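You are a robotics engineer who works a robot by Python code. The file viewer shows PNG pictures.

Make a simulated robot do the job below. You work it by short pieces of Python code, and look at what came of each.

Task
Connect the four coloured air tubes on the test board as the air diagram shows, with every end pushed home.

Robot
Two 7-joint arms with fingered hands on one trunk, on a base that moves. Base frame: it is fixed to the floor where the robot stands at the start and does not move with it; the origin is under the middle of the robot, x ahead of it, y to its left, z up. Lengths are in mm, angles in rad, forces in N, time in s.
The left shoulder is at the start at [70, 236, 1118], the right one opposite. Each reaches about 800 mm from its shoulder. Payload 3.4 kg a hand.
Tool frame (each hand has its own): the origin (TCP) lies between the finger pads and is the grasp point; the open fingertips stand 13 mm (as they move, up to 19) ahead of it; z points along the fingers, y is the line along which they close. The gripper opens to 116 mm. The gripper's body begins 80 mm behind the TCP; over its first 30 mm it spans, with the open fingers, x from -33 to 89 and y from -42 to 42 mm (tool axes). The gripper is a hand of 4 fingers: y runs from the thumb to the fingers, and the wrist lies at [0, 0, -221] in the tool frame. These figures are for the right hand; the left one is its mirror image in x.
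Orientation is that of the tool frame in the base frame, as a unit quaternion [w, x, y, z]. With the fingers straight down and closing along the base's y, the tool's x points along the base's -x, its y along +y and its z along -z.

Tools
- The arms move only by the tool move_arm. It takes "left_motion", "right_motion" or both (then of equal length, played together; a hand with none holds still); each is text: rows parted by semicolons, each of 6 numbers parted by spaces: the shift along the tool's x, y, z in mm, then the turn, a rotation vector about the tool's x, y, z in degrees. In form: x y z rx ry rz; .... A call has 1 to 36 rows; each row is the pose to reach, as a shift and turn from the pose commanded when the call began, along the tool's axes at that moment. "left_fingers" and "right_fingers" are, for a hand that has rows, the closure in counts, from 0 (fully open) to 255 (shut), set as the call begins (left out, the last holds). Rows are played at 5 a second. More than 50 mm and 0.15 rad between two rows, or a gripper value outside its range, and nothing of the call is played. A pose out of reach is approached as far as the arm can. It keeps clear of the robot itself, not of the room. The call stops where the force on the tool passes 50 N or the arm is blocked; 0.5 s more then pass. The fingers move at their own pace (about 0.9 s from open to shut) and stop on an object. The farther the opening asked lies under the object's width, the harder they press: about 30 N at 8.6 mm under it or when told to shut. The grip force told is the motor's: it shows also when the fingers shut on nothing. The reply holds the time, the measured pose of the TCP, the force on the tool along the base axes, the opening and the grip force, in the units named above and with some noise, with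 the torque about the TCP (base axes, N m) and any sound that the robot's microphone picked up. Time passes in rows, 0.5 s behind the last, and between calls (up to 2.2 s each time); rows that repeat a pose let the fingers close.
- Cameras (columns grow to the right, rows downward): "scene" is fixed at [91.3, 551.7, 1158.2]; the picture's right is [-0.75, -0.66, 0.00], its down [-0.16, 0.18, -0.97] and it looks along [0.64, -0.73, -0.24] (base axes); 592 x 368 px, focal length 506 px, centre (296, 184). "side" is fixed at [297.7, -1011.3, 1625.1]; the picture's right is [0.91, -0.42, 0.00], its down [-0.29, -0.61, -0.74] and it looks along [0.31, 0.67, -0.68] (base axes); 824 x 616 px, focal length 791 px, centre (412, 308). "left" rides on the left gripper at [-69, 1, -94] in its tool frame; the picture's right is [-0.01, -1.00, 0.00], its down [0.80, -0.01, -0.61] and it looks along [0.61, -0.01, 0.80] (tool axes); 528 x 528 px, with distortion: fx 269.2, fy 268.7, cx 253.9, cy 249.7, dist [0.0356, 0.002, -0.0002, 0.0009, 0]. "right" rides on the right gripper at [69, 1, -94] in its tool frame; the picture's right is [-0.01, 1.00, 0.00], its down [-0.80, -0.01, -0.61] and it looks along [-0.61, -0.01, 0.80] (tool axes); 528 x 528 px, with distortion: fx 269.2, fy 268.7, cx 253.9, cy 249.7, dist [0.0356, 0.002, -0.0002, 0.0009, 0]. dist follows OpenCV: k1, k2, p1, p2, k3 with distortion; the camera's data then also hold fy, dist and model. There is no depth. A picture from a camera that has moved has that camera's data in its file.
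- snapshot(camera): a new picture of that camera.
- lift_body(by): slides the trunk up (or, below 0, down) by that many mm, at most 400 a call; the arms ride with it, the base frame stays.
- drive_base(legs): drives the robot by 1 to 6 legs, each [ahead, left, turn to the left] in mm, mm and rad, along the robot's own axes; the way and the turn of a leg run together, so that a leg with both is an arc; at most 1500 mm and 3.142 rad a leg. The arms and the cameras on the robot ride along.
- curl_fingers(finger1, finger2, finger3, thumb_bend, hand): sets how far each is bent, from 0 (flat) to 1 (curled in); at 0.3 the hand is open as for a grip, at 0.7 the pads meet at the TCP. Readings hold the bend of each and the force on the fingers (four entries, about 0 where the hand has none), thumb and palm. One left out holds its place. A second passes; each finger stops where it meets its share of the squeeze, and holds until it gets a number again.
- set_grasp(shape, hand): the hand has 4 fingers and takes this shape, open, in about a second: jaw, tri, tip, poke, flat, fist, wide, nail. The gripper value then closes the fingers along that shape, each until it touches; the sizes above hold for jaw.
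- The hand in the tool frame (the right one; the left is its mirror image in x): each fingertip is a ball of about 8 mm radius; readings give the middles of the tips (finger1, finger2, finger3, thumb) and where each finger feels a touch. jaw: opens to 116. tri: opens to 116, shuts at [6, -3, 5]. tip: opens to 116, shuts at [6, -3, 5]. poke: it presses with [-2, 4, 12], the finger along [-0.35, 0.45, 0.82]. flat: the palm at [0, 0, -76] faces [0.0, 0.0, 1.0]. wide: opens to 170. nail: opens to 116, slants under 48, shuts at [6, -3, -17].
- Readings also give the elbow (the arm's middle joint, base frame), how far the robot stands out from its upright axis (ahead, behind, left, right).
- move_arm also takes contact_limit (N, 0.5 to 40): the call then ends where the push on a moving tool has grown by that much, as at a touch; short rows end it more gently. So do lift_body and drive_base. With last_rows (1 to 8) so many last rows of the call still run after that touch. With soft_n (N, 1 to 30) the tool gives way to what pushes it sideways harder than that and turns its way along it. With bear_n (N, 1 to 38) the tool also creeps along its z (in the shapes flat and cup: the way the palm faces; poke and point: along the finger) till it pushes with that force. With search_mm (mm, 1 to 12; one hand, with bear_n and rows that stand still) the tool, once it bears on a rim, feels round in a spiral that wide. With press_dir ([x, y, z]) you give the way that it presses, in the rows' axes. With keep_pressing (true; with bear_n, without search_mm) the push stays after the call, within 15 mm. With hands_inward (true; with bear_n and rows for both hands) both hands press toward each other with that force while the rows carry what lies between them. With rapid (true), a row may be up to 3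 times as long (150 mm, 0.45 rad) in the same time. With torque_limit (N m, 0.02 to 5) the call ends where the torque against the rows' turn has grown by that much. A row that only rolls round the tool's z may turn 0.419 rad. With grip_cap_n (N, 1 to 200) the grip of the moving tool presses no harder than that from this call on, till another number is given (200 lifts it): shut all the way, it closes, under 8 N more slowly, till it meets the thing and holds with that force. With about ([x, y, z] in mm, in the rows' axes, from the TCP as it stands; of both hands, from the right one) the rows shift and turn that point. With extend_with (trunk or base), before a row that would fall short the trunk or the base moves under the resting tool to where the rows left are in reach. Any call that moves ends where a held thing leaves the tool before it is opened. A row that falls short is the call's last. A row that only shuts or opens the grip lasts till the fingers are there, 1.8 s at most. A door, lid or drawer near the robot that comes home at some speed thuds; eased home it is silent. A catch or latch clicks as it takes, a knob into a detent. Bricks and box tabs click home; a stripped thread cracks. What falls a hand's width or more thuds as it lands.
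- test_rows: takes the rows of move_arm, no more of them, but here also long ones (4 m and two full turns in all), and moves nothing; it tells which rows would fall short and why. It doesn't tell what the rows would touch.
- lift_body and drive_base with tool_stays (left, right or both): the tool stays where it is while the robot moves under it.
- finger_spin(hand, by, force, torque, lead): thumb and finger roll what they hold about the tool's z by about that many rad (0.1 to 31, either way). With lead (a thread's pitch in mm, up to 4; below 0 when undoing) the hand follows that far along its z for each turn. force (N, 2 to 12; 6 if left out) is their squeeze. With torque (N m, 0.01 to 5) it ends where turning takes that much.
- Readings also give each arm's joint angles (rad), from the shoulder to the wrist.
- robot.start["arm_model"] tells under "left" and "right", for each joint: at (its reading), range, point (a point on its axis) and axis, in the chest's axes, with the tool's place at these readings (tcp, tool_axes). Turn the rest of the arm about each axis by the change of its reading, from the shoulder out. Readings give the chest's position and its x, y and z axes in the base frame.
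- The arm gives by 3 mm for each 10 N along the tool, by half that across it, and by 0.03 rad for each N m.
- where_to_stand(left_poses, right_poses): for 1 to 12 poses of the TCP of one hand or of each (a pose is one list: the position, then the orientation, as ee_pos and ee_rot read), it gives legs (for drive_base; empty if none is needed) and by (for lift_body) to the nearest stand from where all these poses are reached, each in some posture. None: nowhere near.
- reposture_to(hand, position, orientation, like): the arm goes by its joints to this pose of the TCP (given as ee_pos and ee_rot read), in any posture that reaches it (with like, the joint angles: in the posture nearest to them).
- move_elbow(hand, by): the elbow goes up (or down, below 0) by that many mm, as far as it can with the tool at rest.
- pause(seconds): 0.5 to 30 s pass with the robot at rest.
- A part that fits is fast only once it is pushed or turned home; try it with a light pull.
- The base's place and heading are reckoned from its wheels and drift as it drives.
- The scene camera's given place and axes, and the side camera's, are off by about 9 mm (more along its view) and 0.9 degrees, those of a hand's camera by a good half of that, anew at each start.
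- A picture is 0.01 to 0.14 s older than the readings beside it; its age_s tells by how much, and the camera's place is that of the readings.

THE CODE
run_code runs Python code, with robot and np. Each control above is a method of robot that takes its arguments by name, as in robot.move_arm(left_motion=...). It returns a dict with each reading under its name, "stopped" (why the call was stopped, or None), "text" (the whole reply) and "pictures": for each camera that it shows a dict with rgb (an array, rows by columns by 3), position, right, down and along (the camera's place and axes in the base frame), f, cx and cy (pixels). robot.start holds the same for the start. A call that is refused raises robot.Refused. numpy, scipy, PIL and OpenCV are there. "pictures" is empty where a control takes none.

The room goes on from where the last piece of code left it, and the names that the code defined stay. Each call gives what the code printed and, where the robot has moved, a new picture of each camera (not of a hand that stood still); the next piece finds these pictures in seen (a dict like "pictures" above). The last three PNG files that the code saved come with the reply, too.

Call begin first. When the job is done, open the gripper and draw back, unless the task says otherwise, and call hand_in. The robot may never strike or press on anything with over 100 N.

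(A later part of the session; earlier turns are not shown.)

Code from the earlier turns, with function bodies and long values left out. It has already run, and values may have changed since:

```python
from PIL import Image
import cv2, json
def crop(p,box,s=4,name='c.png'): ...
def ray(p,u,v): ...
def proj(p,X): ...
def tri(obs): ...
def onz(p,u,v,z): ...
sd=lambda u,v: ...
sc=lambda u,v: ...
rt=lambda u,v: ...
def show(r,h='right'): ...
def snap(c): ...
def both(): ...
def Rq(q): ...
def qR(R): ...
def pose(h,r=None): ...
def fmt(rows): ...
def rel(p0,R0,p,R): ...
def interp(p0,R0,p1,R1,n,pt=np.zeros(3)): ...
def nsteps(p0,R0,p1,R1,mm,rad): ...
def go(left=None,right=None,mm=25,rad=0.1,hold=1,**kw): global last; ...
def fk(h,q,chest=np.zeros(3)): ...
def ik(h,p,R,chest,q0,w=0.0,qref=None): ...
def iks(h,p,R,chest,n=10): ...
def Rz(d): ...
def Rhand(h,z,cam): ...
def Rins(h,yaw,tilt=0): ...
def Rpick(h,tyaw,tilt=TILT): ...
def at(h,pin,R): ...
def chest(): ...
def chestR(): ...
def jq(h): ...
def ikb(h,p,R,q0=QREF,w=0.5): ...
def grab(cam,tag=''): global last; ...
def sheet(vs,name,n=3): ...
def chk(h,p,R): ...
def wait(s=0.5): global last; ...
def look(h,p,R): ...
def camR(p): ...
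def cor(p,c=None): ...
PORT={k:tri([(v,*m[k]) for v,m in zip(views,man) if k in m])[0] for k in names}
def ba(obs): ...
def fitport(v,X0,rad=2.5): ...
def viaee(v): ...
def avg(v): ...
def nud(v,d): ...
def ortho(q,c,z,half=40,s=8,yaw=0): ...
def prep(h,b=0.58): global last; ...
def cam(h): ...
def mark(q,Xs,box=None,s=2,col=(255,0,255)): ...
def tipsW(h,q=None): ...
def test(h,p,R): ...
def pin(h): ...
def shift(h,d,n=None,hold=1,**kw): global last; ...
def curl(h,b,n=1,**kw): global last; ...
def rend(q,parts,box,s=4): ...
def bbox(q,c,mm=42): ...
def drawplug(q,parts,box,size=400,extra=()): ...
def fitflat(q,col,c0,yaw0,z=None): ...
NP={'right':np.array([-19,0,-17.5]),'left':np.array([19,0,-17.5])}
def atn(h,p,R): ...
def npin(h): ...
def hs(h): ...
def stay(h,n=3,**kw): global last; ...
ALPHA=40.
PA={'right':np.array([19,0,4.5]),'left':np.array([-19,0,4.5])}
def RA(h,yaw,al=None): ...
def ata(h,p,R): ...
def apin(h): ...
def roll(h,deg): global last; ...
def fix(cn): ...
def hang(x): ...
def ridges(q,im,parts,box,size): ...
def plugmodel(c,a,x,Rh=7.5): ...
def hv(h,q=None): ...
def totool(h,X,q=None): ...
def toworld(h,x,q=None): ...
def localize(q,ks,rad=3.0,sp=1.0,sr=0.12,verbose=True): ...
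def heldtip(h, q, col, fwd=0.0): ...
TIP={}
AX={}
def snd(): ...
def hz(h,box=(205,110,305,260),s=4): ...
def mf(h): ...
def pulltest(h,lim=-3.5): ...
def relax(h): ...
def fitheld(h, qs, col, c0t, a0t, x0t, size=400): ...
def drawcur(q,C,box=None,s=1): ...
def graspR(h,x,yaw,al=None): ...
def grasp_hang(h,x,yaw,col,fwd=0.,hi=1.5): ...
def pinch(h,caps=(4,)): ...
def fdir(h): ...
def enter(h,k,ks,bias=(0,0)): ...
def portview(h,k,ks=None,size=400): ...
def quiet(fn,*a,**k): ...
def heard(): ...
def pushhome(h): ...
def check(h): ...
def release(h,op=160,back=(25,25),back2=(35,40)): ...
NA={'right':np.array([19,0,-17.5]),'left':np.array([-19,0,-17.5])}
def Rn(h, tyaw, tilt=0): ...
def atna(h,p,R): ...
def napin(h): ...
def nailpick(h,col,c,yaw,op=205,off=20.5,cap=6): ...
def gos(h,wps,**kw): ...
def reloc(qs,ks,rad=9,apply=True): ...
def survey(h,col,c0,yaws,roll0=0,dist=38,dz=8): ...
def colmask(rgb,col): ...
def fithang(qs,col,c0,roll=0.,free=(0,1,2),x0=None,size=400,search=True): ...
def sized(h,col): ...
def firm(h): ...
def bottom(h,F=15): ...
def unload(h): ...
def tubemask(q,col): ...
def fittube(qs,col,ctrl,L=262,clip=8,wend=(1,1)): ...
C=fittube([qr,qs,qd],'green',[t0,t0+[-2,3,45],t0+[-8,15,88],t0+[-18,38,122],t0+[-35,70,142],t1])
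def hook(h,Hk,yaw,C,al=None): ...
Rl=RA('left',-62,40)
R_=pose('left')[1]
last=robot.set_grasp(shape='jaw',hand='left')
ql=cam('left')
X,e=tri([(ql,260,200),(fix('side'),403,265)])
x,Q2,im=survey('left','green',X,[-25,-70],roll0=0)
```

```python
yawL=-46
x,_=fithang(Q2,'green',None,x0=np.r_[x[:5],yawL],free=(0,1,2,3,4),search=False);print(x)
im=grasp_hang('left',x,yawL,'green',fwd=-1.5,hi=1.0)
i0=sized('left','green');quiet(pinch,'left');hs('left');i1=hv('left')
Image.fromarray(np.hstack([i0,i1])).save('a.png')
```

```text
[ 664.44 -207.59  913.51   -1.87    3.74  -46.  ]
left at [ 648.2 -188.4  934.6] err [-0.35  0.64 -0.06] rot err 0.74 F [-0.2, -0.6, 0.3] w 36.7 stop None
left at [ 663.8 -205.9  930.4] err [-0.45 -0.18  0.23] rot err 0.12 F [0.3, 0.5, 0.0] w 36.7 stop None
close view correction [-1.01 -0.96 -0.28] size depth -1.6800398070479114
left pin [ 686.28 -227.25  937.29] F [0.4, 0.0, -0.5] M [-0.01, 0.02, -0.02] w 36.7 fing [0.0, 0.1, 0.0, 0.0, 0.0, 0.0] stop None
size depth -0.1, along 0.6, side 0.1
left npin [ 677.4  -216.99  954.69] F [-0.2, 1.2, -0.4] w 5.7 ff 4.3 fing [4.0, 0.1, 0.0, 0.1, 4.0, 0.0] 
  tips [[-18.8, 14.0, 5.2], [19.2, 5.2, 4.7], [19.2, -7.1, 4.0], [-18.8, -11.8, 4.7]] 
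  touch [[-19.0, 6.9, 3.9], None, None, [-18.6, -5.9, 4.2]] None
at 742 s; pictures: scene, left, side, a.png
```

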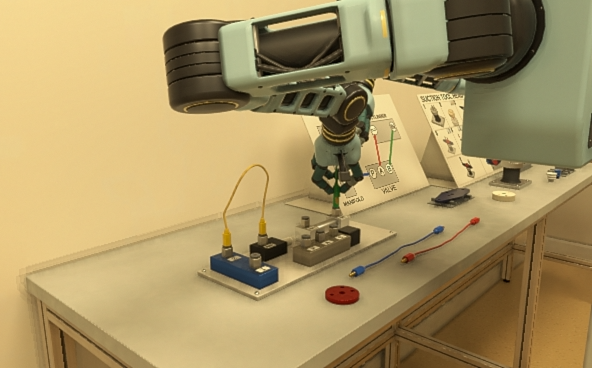

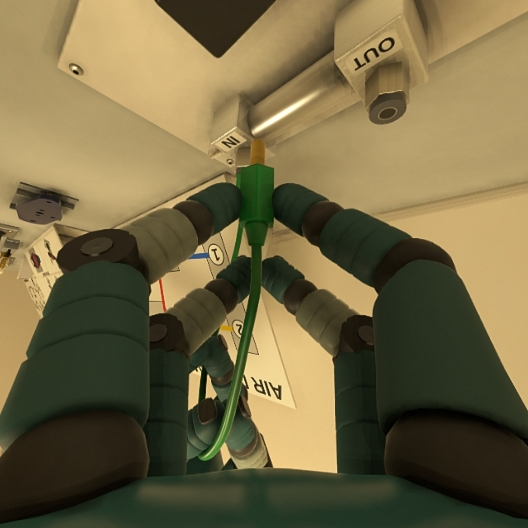

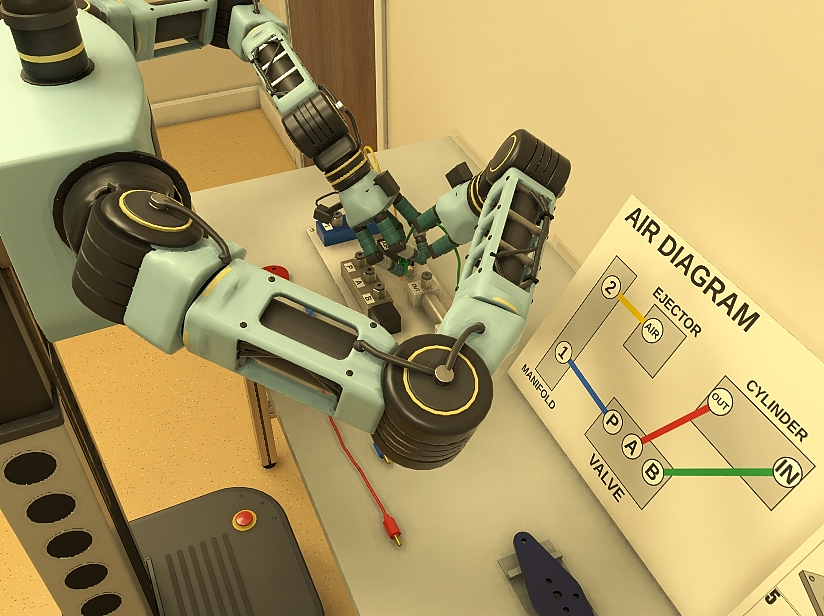

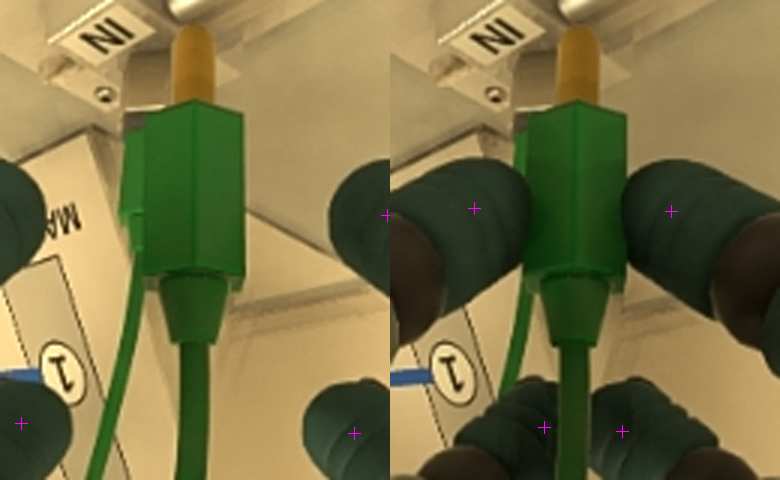

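```python
assert firm('left')
quiet(stay,'right',4,right_fingers=140)
Rr=pose('right')[1];shift('right',-Rr[:,2]*65,n=5,contact_limit=4)
gos('right',[(np.array([660,-400,1060.]),RA('right',80))])
def toport(h,k,col,yaw,via=None,bias=(0,0),ks=None):
    R=RA(h,yaw)
    if not gos(h,[ata(h,PORT[k]+[0,0,48]+(0 if via is None else np.array(via)),R)],mm=8,rad=.05): return
    q=cam(h);TIP[h],AX[h],im0=heldtip(h,q,col);print(TIP[h],last[h+'_finger forces'])
    quiet(go,**{h:(PORT[k]+[0,0,10]-R@TIP[h],R)},mm=8)
    return np.hstack([cv2.resize(im0,(600,600)),enter(h,k,ks or [k],bias)])
im=toport('left','B','green',-46,bias=(-.3,0))
Image.fromarray(im).save('a.png')
```

```text
left grip [11.9, 0.0, 0.0, 0.0, 11.8, 0.1] [-18.4, 12.6, 4.1] [-19.2, -10.9, 4.1] None
right pin [ 693.86 -282.28 1053.82] F [0.8, -1.2, -0.1] M [-0.02, 0.03, -0.02] w 51.9 fing [0.1, 0.0, 0.0, 0.0, 0.0, 0.1] stop None
right at [ 659.3 -401.4 1059.3] err [-0.7 -1.4 -0.7] rot err 0.20 F [-0.5, 0.0, 0.5] w 51.9 stop None
left at [ 649.2 -180.6  921.5] err [ 0.35 -0.95  1.93] rot err 0.19 F [-0.8, 0.8, 0.0] w 5.4 stop None
held: lateral, up, lean [-0.89 -0.08  1.89]
[-35.76  -0.01  24.47] [11.7, 0.1, 0.1, 0.1, 11.6, 0.0]
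tip-port (fwd,left,up) [-3.15 -0.88  8.54] nudge [-1.69 -0.02 -1.26]
left pin [ 663.32 -192.94  912.68] F [-0.3, 0.7, 0.3] M [0.02, -0.01, -0.04] w 5.5 fing [11.8, 0.1, 0.1, 0.1, 11.7, 0.0] stop None
tip-port (fwd,left,up) [0.92 0.1  3.54] nudge [-1.66  0.12 -2.55]
left pin [ 663.45 -192.42  910.68] F [0.0, 0.0, 0.6] M [-0.01, 0.01, 0.0] w 5.5 fing [11.6, 0.0, 0.0, 0.0, 11.6, 0.0] stop None
left pin [ 661.32 -192.64  902.38] F [-1.1, 0.2, 1.9] M [0.05, 0.03, 0.01] w 5.9 fing [12.0, 0.0, 0.0, 0.1, 12.1, 0.1] stop stopped in row 13 (left hand): the force on the tool changed by as much as was asked; the commanded pose now lies on the row's line, as far along as the tool got
mean F [0.21 0.19 2.68]
at 760 s; pictures: scene, right, left, side, a.png
```

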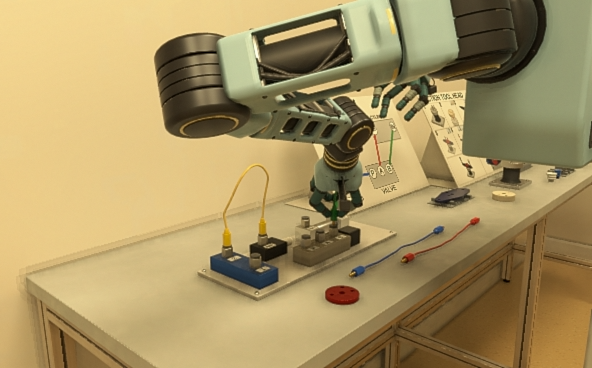

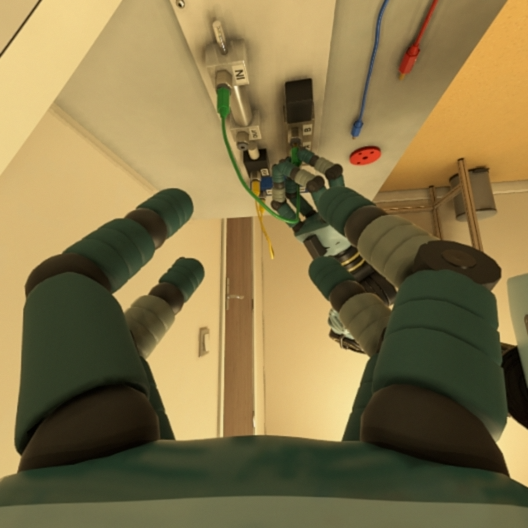

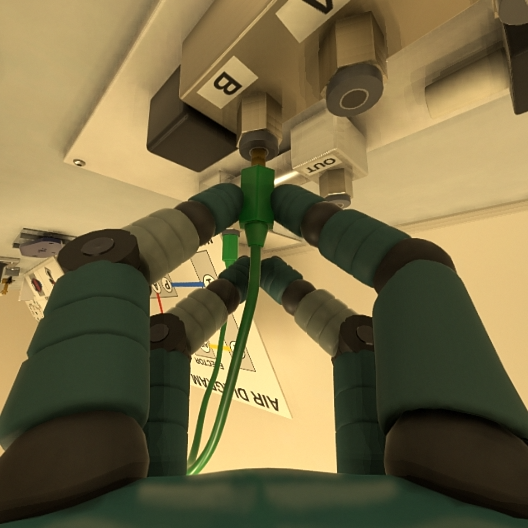

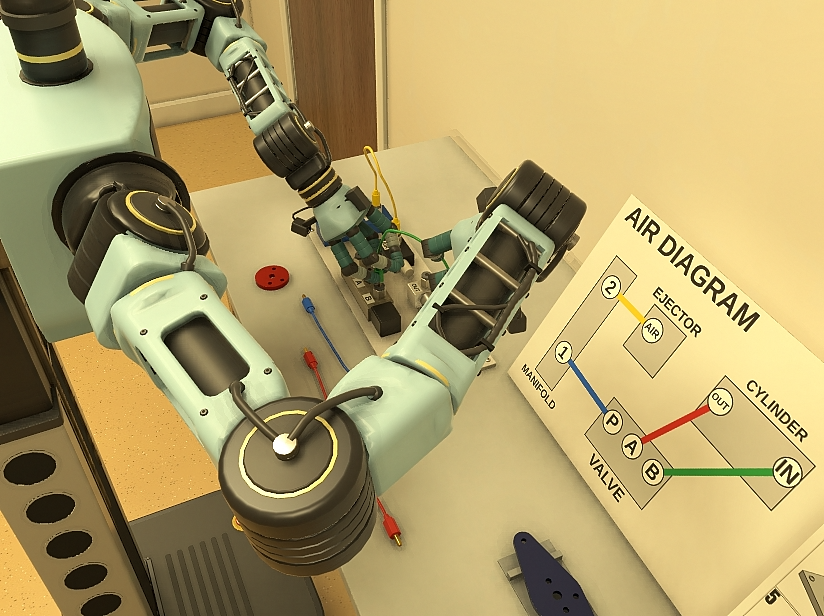

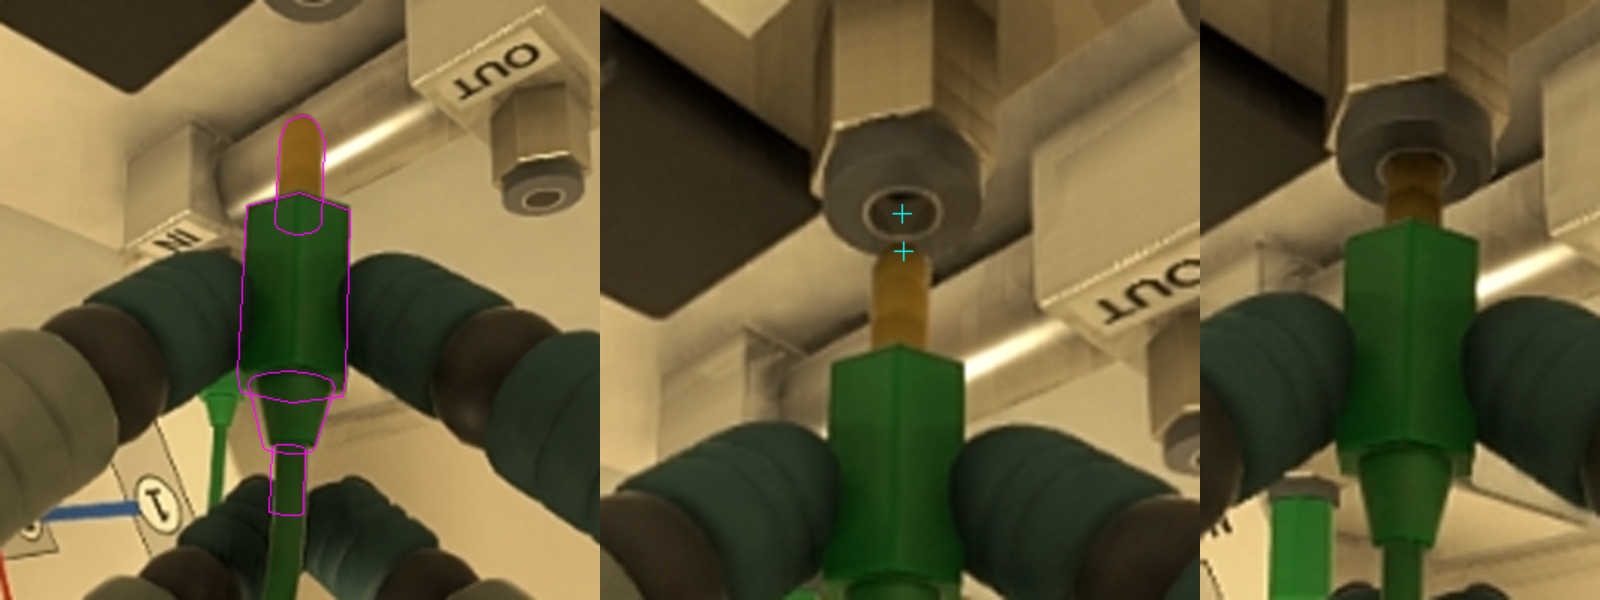

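```python
def finish(h,op=170,**kw):
    ok=pushhome(h);print('snap',ok)
    if not ok: return hz(h)
    bottom(h,14.5);i0=hz(h);unload(h);quiet(stay,h,4,**{h+'_fingers':205});wait(1);i1=hz(h)
    release(h,op,**kw);return np.hstack([i0,i1])
Image.fromarray(finish('left',160)).save('a.png')
```

```text
down 3.0 F [-0.27  0.34  4.52] z 877.6 fing 16.2 [] 
down 6.0 F [0.3  0.82 4.65] z 874.2 fing 16.0 [] 
down 9.0 F [-0.13  0.56  8.78] z 872.3 fing 17.1 [] 
down 10.5 F [ 0.23  0.55 10.36] z 873.7 fing 17.7 [] 
down 12.0 F [0.51 0.15 8.9 ] z 868.8 fing 17.4 [] 
down 13.5 F [0.54 0.54 9.13] z 868.7 fing 17.8 ['heard: snap'] 
down 15.0 F [ 1.61  0.03 10.99] z 867.8 fing 17.8 [] 
down 16.5 F [ 1.25  0.62 13.88] z 867.5 fing 18.1 [] 
snap True
[ 1.61  0.8  16.86] []
unloaded [1.92 1.9  1.79]
left pin [ 633.15 -161.02  910.58] F [0.3, 0.1, 0.0] M [-0.04, 0.03, 0.02] w 42.9 fing [0.1, 0.0, 0.0, 0.0, 0.1, 0.1] stop None
left pin [ 618.02 -146.44  919.38] F [0.3, 0.4, 0.8] M [-0.02, 0.0, 0.02] w 42.9 fing [0.0, 0.0, 0.1, 0.0, 0.0, 0.0] stop None
at 791 s; pictures: scene, left, side, a.png
```

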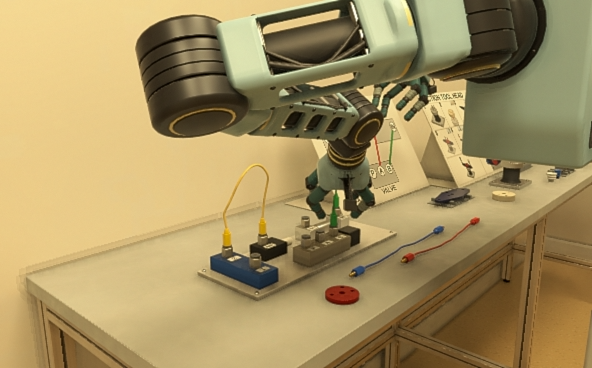

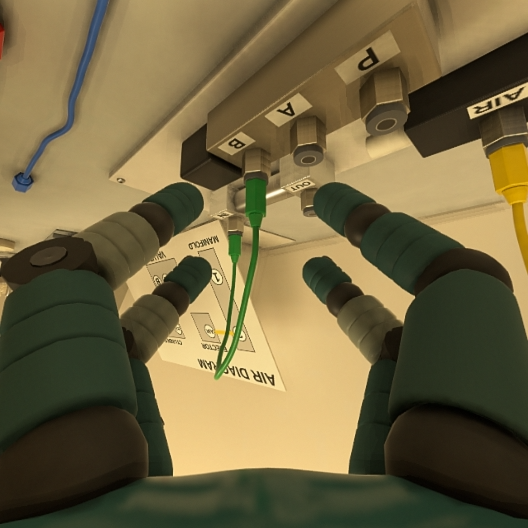

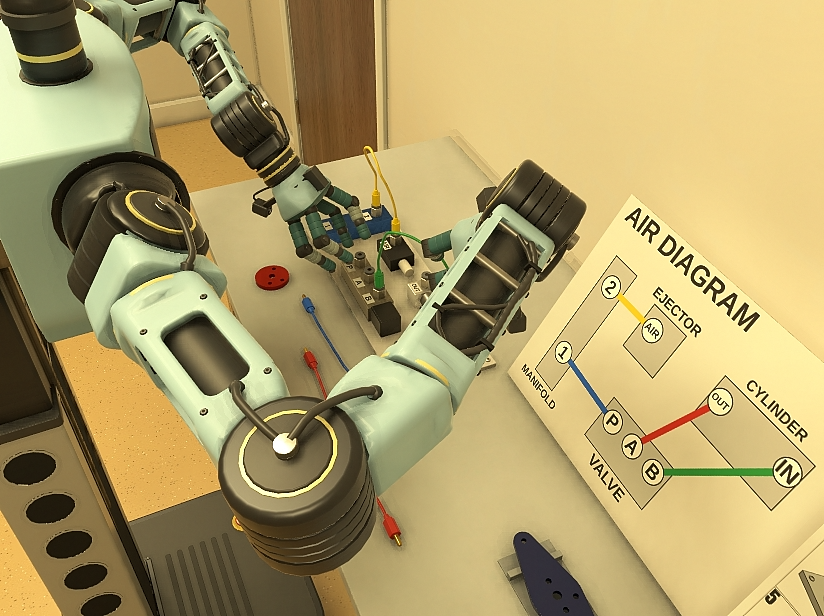

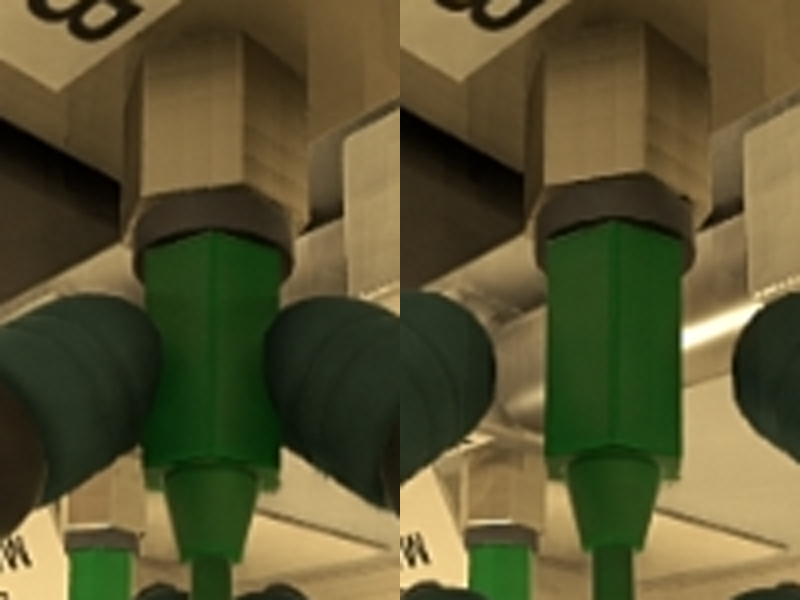

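```python
gos('left',[(np.array([560,-150,920.]),RA('left',-60,20)),atna('left',[510,-215,900],Rn('left',90))],mm=12,rad=.08);print(jq('left'),last['left_elbow'])
last=robot.set_grasp(shape='nail',hand='left');quiet(stay,'left',3,left_fingers=185)
q=cam('left');RL,ry,im=fitflat(q,'red',[508,-226],90,z=807.3);print(RL,ry)
qr=cam('right');qs=fix('scene');qd=fix('side')
def arch(k1,k2,col,qs_,lean=(0,0)):
    a,b=PORT[k1]+[0,0,30],PORT[k2]+[0,0,30];l=np.r_[lean,0]
    return fittube(qs_,col,[a,a+[0,0,45]+l*.3,a*.8+b*.2+[0,0,90]+l*.8,(a+b)/2+[0,0,105]+l,a*.2+b*.8+[0,0,90]+l*.8,b+[0,0,45]+l*.3,b],wend=(1,3))
CY=arch('AIR','2','yellow',[qr,qs,qd],(-45,0));CG=arch('IN','B','green',[qr,qs,qd],(-10,-10));print(CY[::5],CG[::5])
Image.fromarray(np.hstack([cv2.resize(im,(528,528)),drawcur(qr,np.vstack([CY,CG])),drawcur(qs,np.vstack([CY,CG]),(200,100,376,276),3)])).save('a.png')
```

```text
left at [ 561.2 -149.5  919.9] err [ 1.2  0.5 -0.1] rot err 0.16 F [-0.3, -0.6, -0.3] w 42.9 stop None
left at [ 509.9 -234.   883.9] err [-0.1  0.   1.4] rot err 0.14 F [0.7, -0.8, 0.3] w 42.9 stop None
[ 1.5   0.1  -1.81  2.03  1.4  -1.38 -1.19] [590.4, 51.5, 1167.8]
[ 510.76 -227.45  807.3 ] 89.09007316820833
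[[718.02 -57.46 881.64]
 [713.96 -52.48 915.04]
 [703.79 -53.9  949.29]
 [696.35 -41.66 977.28]
 [695.34 -12.46 987.77]
 [698.36  13.78 970.4 ]
 [708.64  26.79 942.25]
 [720.14  28.7  912.88]
 [719.63  27.9  882.3 ]] [[ 713.84 -277.75  886.09]
 [ 709.12 -270.86  918.94]
 [ 698.56 -266.32  949.74]
 [ 681.19 -253.92  973.35]
 [ 661.08 -230.04  983.42]
 [ 647.89 -202.45  974.24]
 [ 642.38 -183.64  949.93]
 [ 641.39 -175.27  917.85]
 [ 640.72 -171.24  885.85]]
at 800 s; pictures: scene, left, side, a.png
```

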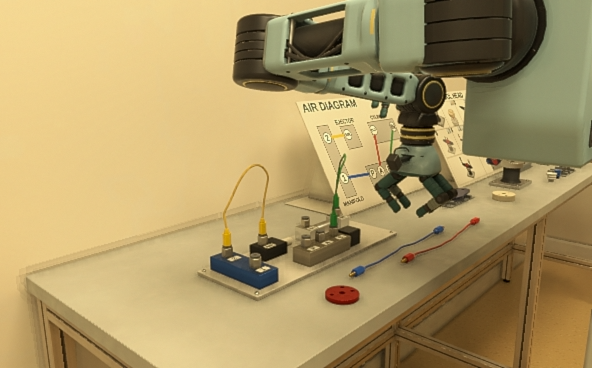

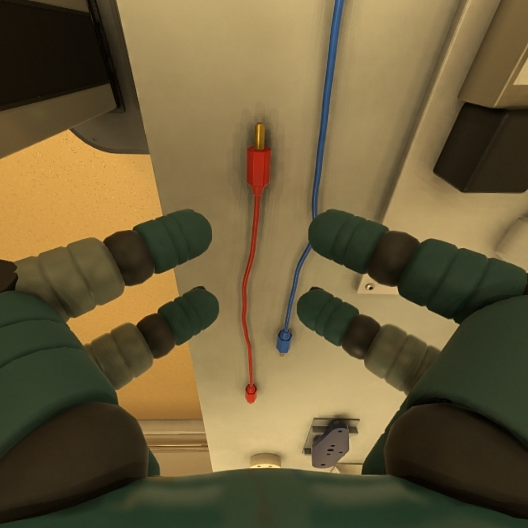

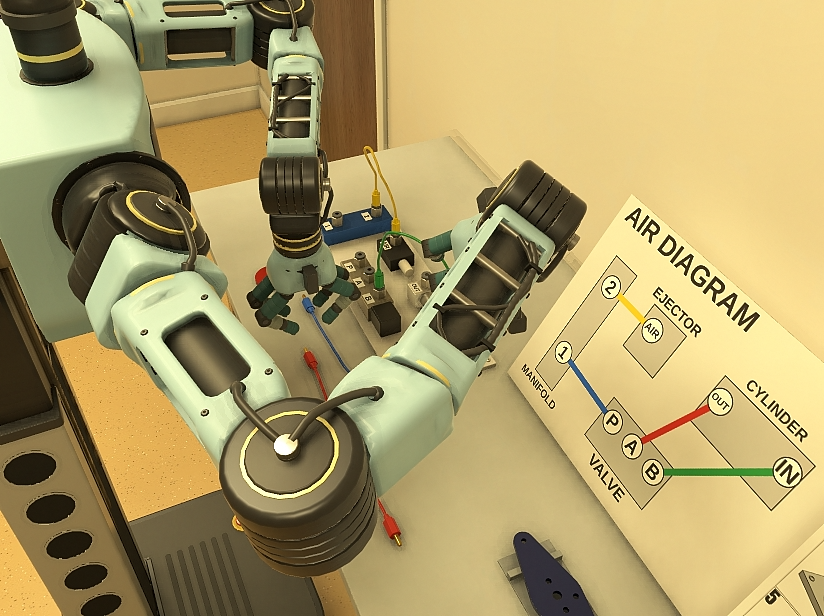

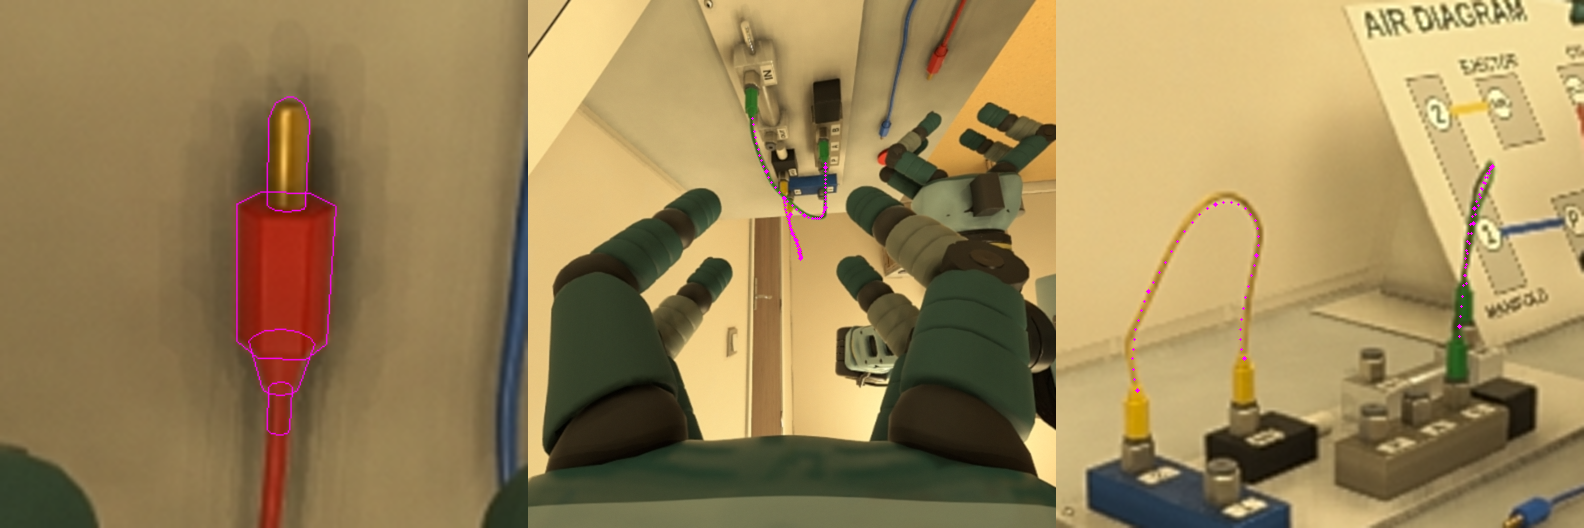

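```python
import inspect
names=[k for k,v in globals().items() if callable(v) and getattr(v,'__module__',None) in (None,'__main__') and hasattr(v,'__code__')]
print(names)
srcs=[]
for n in names:
    try: srcs.append(inspect.getsource(globals()[n]))
    except Exception as e: srcs.append(n+str(inspect.signature(globals()[n])))
S='\n'.join(srcs);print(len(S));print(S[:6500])
```

```text
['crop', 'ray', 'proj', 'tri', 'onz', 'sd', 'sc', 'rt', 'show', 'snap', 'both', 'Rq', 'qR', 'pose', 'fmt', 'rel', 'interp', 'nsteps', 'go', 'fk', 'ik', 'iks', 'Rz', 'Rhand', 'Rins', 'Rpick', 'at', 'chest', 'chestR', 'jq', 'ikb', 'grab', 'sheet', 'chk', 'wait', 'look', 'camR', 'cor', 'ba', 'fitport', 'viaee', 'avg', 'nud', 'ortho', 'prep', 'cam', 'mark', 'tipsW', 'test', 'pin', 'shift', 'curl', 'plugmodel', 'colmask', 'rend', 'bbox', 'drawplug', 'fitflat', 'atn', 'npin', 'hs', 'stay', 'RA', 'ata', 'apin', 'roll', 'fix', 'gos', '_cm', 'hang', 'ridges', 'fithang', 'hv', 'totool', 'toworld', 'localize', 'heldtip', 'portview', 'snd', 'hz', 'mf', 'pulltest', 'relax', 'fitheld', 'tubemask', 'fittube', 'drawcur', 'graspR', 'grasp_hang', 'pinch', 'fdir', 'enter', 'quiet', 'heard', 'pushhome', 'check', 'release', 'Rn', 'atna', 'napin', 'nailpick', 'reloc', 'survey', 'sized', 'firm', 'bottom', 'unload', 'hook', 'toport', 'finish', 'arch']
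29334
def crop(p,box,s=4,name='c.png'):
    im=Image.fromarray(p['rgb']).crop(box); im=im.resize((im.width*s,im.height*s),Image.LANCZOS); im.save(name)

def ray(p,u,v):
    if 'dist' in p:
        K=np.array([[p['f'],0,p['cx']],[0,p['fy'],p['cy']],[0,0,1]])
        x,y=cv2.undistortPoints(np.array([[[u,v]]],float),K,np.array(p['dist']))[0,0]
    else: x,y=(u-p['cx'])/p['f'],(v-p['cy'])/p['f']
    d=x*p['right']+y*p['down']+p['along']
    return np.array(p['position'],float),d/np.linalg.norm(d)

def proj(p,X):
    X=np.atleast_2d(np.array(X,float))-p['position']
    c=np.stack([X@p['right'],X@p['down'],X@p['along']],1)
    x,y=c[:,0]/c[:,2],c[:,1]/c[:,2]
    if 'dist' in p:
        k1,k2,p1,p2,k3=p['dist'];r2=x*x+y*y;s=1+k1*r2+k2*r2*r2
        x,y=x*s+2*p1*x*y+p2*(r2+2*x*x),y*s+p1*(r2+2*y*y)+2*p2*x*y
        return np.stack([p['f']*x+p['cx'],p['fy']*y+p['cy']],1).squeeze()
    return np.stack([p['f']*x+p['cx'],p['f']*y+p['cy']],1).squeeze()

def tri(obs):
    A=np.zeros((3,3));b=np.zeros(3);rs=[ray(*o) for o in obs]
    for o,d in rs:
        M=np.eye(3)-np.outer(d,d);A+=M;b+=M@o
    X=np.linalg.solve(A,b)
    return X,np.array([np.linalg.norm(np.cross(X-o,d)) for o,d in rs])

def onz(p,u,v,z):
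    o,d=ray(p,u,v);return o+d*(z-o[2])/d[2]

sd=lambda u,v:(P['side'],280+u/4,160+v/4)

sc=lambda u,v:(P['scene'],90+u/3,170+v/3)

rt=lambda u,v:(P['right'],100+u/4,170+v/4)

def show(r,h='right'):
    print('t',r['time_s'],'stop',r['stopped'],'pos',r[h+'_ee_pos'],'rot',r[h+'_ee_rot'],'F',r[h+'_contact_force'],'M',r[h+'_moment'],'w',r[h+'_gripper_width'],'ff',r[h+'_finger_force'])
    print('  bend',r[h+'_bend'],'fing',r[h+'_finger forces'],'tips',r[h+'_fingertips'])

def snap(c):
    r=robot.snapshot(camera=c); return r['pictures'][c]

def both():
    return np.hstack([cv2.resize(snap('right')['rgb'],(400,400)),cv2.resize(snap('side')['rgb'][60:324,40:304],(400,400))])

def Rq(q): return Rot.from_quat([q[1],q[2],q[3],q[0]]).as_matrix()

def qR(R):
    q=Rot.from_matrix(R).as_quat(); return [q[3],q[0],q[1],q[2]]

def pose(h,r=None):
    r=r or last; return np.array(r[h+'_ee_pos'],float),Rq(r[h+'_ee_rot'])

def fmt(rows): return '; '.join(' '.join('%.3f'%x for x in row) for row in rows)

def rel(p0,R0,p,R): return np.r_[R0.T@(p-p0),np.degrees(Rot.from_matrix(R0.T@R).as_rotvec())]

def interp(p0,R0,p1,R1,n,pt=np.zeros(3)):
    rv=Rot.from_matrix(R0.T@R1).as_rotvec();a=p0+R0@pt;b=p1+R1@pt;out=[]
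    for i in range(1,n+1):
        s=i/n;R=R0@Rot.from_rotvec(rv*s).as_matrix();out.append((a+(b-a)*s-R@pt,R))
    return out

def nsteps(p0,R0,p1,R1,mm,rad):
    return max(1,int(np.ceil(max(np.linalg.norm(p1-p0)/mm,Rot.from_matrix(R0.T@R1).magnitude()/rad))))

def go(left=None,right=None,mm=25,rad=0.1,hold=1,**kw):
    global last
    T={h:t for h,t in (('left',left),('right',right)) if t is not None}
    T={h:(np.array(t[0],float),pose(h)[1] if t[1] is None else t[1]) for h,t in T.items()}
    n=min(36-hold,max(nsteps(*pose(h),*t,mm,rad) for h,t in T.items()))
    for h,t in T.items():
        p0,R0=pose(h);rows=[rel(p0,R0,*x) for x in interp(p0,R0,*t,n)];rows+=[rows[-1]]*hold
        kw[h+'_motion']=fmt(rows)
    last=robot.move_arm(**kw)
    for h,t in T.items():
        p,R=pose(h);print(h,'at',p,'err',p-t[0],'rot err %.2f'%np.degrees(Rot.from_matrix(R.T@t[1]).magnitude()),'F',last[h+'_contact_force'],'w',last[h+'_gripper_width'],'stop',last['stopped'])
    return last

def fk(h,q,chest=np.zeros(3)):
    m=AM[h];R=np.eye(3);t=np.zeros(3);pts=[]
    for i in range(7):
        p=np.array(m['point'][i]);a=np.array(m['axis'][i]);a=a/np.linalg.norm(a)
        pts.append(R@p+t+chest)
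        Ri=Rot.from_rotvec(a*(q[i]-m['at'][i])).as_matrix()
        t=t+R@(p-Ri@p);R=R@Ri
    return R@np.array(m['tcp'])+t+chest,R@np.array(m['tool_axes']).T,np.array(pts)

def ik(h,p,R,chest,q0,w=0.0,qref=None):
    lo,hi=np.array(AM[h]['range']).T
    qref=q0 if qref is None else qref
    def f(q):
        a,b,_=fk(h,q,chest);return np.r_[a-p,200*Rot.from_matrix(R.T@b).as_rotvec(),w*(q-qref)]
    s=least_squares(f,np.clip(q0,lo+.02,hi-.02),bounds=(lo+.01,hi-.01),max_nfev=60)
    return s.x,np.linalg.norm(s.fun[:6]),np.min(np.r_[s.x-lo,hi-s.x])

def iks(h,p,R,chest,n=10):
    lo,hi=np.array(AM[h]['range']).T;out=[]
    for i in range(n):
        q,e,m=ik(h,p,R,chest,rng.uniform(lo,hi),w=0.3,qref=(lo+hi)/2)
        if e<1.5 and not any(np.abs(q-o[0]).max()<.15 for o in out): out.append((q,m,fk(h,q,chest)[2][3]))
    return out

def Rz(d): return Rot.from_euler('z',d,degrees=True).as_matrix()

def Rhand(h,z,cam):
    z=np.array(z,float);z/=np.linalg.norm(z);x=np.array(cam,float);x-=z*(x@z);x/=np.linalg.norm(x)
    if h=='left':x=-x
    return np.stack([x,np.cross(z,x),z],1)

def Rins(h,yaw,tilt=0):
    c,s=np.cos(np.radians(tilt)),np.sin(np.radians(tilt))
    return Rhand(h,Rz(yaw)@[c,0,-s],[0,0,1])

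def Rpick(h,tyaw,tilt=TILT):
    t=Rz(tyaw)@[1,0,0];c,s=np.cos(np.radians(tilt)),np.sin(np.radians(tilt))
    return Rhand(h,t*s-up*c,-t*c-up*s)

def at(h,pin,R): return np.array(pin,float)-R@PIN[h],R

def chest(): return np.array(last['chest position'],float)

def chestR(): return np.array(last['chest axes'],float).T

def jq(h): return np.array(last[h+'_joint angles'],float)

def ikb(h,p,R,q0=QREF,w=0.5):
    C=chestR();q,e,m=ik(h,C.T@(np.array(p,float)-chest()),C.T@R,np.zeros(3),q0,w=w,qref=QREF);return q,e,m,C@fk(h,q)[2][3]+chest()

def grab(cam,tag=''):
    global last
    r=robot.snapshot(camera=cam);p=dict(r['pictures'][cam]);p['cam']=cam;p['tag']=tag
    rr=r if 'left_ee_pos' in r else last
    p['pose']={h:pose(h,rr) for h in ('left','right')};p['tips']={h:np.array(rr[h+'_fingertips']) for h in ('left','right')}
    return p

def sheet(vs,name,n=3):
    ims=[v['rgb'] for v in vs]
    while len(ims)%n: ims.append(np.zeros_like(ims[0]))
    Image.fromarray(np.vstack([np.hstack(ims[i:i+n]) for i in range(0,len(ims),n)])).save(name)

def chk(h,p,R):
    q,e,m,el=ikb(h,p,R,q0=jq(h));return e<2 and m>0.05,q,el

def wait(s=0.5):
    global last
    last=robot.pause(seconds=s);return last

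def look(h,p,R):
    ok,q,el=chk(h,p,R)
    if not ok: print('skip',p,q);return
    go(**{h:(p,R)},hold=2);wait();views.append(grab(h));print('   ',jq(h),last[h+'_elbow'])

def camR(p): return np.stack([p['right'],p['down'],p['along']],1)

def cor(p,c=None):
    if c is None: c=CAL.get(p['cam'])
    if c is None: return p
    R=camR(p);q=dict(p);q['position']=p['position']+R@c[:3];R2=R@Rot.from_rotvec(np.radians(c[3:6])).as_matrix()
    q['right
at 800 s; pictures: none, as the robot has not moved
```

```python
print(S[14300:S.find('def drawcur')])
from PIL import Image
for c in ('scene','side','left'):
    q=cam(c);Image.fromarray(q['rgb']).save('/tmp/now_%s.png'%c)
```

```text
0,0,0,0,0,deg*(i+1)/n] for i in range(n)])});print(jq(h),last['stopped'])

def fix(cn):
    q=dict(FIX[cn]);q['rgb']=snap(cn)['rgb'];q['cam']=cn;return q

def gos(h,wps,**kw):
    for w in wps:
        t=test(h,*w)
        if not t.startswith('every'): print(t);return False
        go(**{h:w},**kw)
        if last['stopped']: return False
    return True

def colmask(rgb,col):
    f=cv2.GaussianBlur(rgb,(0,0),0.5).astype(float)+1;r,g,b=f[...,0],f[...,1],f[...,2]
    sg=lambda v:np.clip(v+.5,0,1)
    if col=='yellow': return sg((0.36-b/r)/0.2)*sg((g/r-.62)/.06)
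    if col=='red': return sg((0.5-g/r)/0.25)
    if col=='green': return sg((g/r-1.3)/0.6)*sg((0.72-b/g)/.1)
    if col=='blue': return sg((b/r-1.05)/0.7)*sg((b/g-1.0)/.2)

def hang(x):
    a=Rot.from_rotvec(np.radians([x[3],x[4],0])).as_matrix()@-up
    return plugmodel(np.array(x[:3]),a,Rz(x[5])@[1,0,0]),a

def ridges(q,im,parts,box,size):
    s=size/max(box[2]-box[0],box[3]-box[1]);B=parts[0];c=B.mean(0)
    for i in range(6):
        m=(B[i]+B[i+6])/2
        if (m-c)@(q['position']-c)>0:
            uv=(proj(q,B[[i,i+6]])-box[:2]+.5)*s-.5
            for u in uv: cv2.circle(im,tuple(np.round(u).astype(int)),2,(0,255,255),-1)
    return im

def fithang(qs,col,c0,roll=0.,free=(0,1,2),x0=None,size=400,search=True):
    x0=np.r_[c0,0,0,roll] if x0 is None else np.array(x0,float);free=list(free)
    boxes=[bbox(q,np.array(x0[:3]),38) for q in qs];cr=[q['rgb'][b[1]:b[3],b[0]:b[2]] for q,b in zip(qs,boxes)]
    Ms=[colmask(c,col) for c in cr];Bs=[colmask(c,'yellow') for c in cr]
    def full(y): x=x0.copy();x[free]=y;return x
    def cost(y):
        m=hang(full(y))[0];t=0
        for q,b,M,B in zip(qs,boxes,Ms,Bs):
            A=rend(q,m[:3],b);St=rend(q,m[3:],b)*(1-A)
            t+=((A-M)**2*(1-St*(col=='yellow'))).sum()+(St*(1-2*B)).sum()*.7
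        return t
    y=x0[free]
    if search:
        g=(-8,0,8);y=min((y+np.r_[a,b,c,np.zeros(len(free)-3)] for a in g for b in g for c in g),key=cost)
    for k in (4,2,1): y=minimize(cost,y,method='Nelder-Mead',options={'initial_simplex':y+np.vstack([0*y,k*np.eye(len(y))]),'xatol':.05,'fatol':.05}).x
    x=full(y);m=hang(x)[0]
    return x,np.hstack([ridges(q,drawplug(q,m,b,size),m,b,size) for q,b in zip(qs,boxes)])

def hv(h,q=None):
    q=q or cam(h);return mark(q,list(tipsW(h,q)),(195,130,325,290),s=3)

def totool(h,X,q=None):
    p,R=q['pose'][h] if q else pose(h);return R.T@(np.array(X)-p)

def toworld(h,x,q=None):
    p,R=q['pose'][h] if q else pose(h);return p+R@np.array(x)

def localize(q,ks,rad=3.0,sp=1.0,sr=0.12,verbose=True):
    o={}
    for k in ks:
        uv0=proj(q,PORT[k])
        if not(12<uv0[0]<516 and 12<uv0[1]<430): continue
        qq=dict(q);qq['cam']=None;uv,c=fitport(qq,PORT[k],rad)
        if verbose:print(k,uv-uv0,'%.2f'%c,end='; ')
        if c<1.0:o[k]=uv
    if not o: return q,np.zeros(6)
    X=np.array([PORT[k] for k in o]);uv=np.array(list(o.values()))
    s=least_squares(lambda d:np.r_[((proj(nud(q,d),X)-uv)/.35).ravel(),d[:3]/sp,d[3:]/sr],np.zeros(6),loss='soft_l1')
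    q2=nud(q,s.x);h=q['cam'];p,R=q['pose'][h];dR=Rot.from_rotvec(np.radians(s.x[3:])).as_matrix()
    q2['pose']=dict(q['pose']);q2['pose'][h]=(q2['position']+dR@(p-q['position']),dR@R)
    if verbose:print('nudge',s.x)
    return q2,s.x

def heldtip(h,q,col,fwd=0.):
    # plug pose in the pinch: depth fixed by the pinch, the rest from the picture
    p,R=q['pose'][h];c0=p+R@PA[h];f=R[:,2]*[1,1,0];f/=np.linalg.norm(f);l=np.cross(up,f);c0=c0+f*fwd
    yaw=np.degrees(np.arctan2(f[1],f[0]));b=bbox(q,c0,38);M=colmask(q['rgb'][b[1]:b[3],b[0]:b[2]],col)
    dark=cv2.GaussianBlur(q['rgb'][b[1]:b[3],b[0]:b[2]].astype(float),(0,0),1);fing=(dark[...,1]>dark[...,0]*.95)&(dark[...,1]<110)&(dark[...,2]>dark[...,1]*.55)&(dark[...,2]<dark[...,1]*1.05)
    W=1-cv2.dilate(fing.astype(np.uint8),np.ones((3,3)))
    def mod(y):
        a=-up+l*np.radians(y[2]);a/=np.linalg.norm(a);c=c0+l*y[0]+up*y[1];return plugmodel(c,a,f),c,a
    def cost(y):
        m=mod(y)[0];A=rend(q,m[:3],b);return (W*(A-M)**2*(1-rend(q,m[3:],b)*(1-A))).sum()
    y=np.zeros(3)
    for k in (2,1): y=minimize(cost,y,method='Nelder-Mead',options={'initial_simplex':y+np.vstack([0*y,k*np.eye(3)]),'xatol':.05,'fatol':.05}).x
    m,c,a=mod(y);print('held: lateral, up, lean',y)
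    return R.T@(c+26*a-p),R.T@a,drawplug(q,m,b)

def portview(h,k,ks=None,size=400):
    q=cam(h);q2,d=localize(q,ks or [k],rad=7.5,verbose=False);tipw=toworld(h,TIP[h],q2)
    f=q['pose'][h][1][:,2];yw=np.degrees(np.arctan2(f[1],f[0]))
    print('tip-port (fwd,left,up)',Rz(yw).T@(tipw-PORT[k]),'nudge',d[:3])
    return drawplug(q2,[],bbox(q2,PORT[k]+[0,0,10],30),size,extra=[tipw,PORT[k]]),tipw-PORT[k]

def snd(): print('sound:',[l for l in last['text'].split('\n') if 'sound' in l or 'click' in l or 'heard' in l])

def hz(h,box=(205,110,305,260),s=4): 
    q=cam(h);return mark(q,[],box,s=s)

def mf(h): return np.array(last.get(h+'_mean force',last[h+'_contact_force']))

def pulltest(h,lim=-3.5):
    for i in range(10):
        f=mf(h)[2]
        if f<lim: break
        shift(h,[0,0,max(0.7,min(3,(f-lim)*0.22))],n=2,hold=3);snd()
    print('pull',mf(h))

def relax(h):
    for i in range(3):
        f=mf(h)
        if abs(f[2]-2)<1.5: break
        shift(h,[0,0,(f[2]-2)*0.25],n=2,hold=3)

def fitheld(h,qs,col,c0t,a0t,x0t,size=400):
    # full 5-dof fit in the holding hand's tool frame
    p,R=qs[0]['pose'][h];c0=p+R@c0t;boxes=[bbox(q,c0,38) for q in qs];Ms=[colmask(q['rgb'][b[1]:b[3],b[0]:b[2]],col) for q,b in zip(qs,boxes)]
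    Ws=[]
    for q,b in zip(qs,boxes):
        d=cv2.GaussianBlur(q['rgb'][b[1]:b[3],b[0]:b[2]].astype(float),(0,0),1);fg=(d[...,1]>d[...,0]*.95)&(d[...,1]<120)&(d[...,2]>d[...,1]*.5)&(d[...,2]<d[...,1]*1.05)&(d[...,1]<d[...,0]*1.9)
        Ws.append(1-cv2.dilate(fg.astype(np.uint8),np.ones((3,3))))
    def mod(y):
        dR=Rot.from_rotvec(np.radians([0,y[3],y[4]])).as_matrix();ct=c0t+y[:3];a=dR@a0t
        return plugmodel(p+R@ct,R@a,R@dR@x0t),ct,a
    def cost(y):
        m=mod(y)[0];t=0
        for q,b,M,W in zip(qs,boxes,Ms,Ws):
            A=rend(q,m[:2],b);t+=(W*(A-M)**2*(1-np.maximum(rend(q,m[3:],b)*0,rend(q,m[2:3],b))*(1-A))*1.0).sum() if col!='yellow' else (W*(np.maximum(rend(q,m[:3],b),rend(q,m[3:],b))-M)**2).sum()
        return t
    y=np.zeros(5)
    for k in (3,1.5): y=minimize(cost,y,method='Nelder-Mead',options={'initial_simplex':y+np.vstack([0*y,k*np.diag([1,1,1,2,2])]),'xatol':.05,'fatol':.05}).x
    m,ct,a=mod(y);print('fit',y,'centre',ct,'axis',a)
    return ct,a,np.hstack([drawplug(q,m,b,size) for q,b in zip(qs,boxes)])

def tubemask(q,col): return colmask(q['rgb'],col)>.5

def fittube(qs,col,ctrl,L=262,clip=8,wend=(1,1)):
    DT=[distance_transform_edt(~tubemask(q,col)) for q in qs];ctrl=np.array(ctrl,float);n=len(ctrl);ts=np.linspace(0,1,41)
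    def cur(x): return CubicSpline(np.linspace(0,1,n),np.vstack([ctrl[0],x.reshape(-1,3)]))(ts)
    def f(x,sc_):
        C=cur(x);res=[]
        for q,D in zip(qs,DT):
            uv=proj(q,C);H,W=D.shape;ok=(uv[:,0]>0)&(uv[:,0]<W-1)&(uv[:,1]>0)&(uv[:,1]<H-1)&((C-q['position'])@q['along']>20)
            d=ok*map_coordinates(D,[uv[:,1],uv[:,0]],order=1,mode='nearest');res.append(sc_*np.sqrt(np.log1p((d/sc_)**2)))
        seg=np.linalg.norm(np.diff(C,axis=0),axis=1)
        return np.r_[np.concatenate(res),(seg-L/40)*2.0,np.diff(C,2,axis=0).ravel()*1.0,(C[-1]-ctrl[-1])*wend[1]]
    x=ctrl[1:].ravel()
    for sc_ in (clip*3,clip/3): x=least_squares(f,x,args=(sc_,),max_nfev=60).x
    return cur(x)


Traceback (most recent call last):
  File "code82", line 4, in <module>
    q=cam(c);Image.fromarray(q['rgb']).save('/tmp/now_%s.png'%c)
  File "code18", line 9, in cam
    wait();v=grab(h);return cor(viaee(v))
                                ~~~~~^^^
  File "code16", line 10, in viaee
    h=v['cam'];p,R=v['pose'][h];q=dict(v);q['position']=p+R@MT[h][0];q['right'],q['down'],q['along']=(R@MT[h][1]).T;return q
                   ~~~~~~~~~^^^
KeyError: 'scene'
at 800 s; pictures: scene, side
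```

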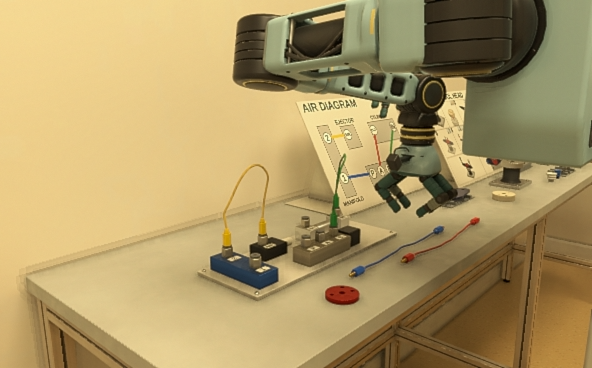

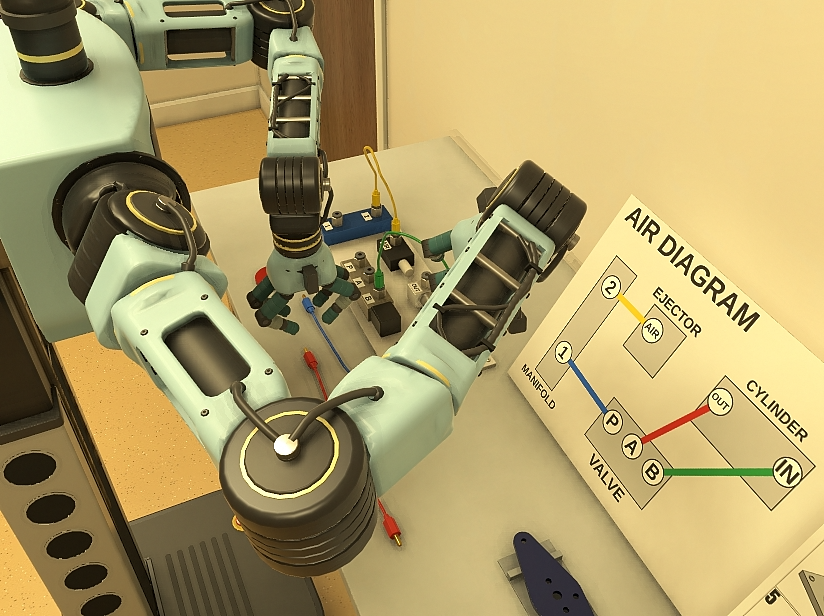

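```python
print(RL,ry,PA,NA,NP,ALPHA)
im=nailpick('left','red',RL,ry)
Image.fromarray(im).save('a.png')
```

```text
[ 510.76 -227.45  807.3 ] 89.09007316820833 {'right': array([19. ,  0. ,  4.5]), 'left': array([-19. ,   0. ,   4.5])} {'right': array([ 19. ,   0. , -17.5]), 'left': array([-19. ,   0. , -17.5])} {'right': array([-19. ,   0. , -17.5]), 'left': array([ 19. ,   0. , -17.5])} 40.0
plug [ 510.75 -227.23  807.3 ] 88.88037044318537
touch at [ 511.59 -208.78  809.47] True
left npin [ 510.66 -245.87  810.03] F [-0.7, 0.3, 4.2] w 0.5 ff 5.3 fing [6.3, 3.6, 3.7, 0.0, 6.1, 0.0] 
  tips [[-19.0, 7.2, -17.4], [19.0, 8.7, -17.6], [19.8, -8.3, -16.8], [-19.5, -8.5, -17.3]] 
  touch [[-17.7, 1.7, -15.2], [16.6, 4.0, -15.0], [17.8, -3.3, -15.7], [-19.5, -2.4, -14.2]] None
left pin [ 508.74 -246.8   811.  ] F [-0.4, -1.0, 0.7] M [0.01, 0.03, -0.01] w 0.0 fing [3.4, 3.6, 4.0, 0.0, 3.0, 0.0] stop None
left npin [ 508.68 -246.9   833.1 ] F [0.5, 0.5, -0.5] w 0.0 ff 6.0 fing [3.4, 3.5, 4.0, 0.1, 3.0, 0.0] 
  tips [[-19.0, 6.9, -18.1], [19.0, 8.7, -17.6], [19.8, -8.3, -16.8], [-19.0, -7.0, -18.5]] 
  touch [[-15.0, 2.3, -10.5], [17.2, 2.8, -16.0], [16.9, -3.0, -15.8], [-20.0, -2.5, -9.9]] None
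at 815 s; pictures: scene, left, side, a.png
```

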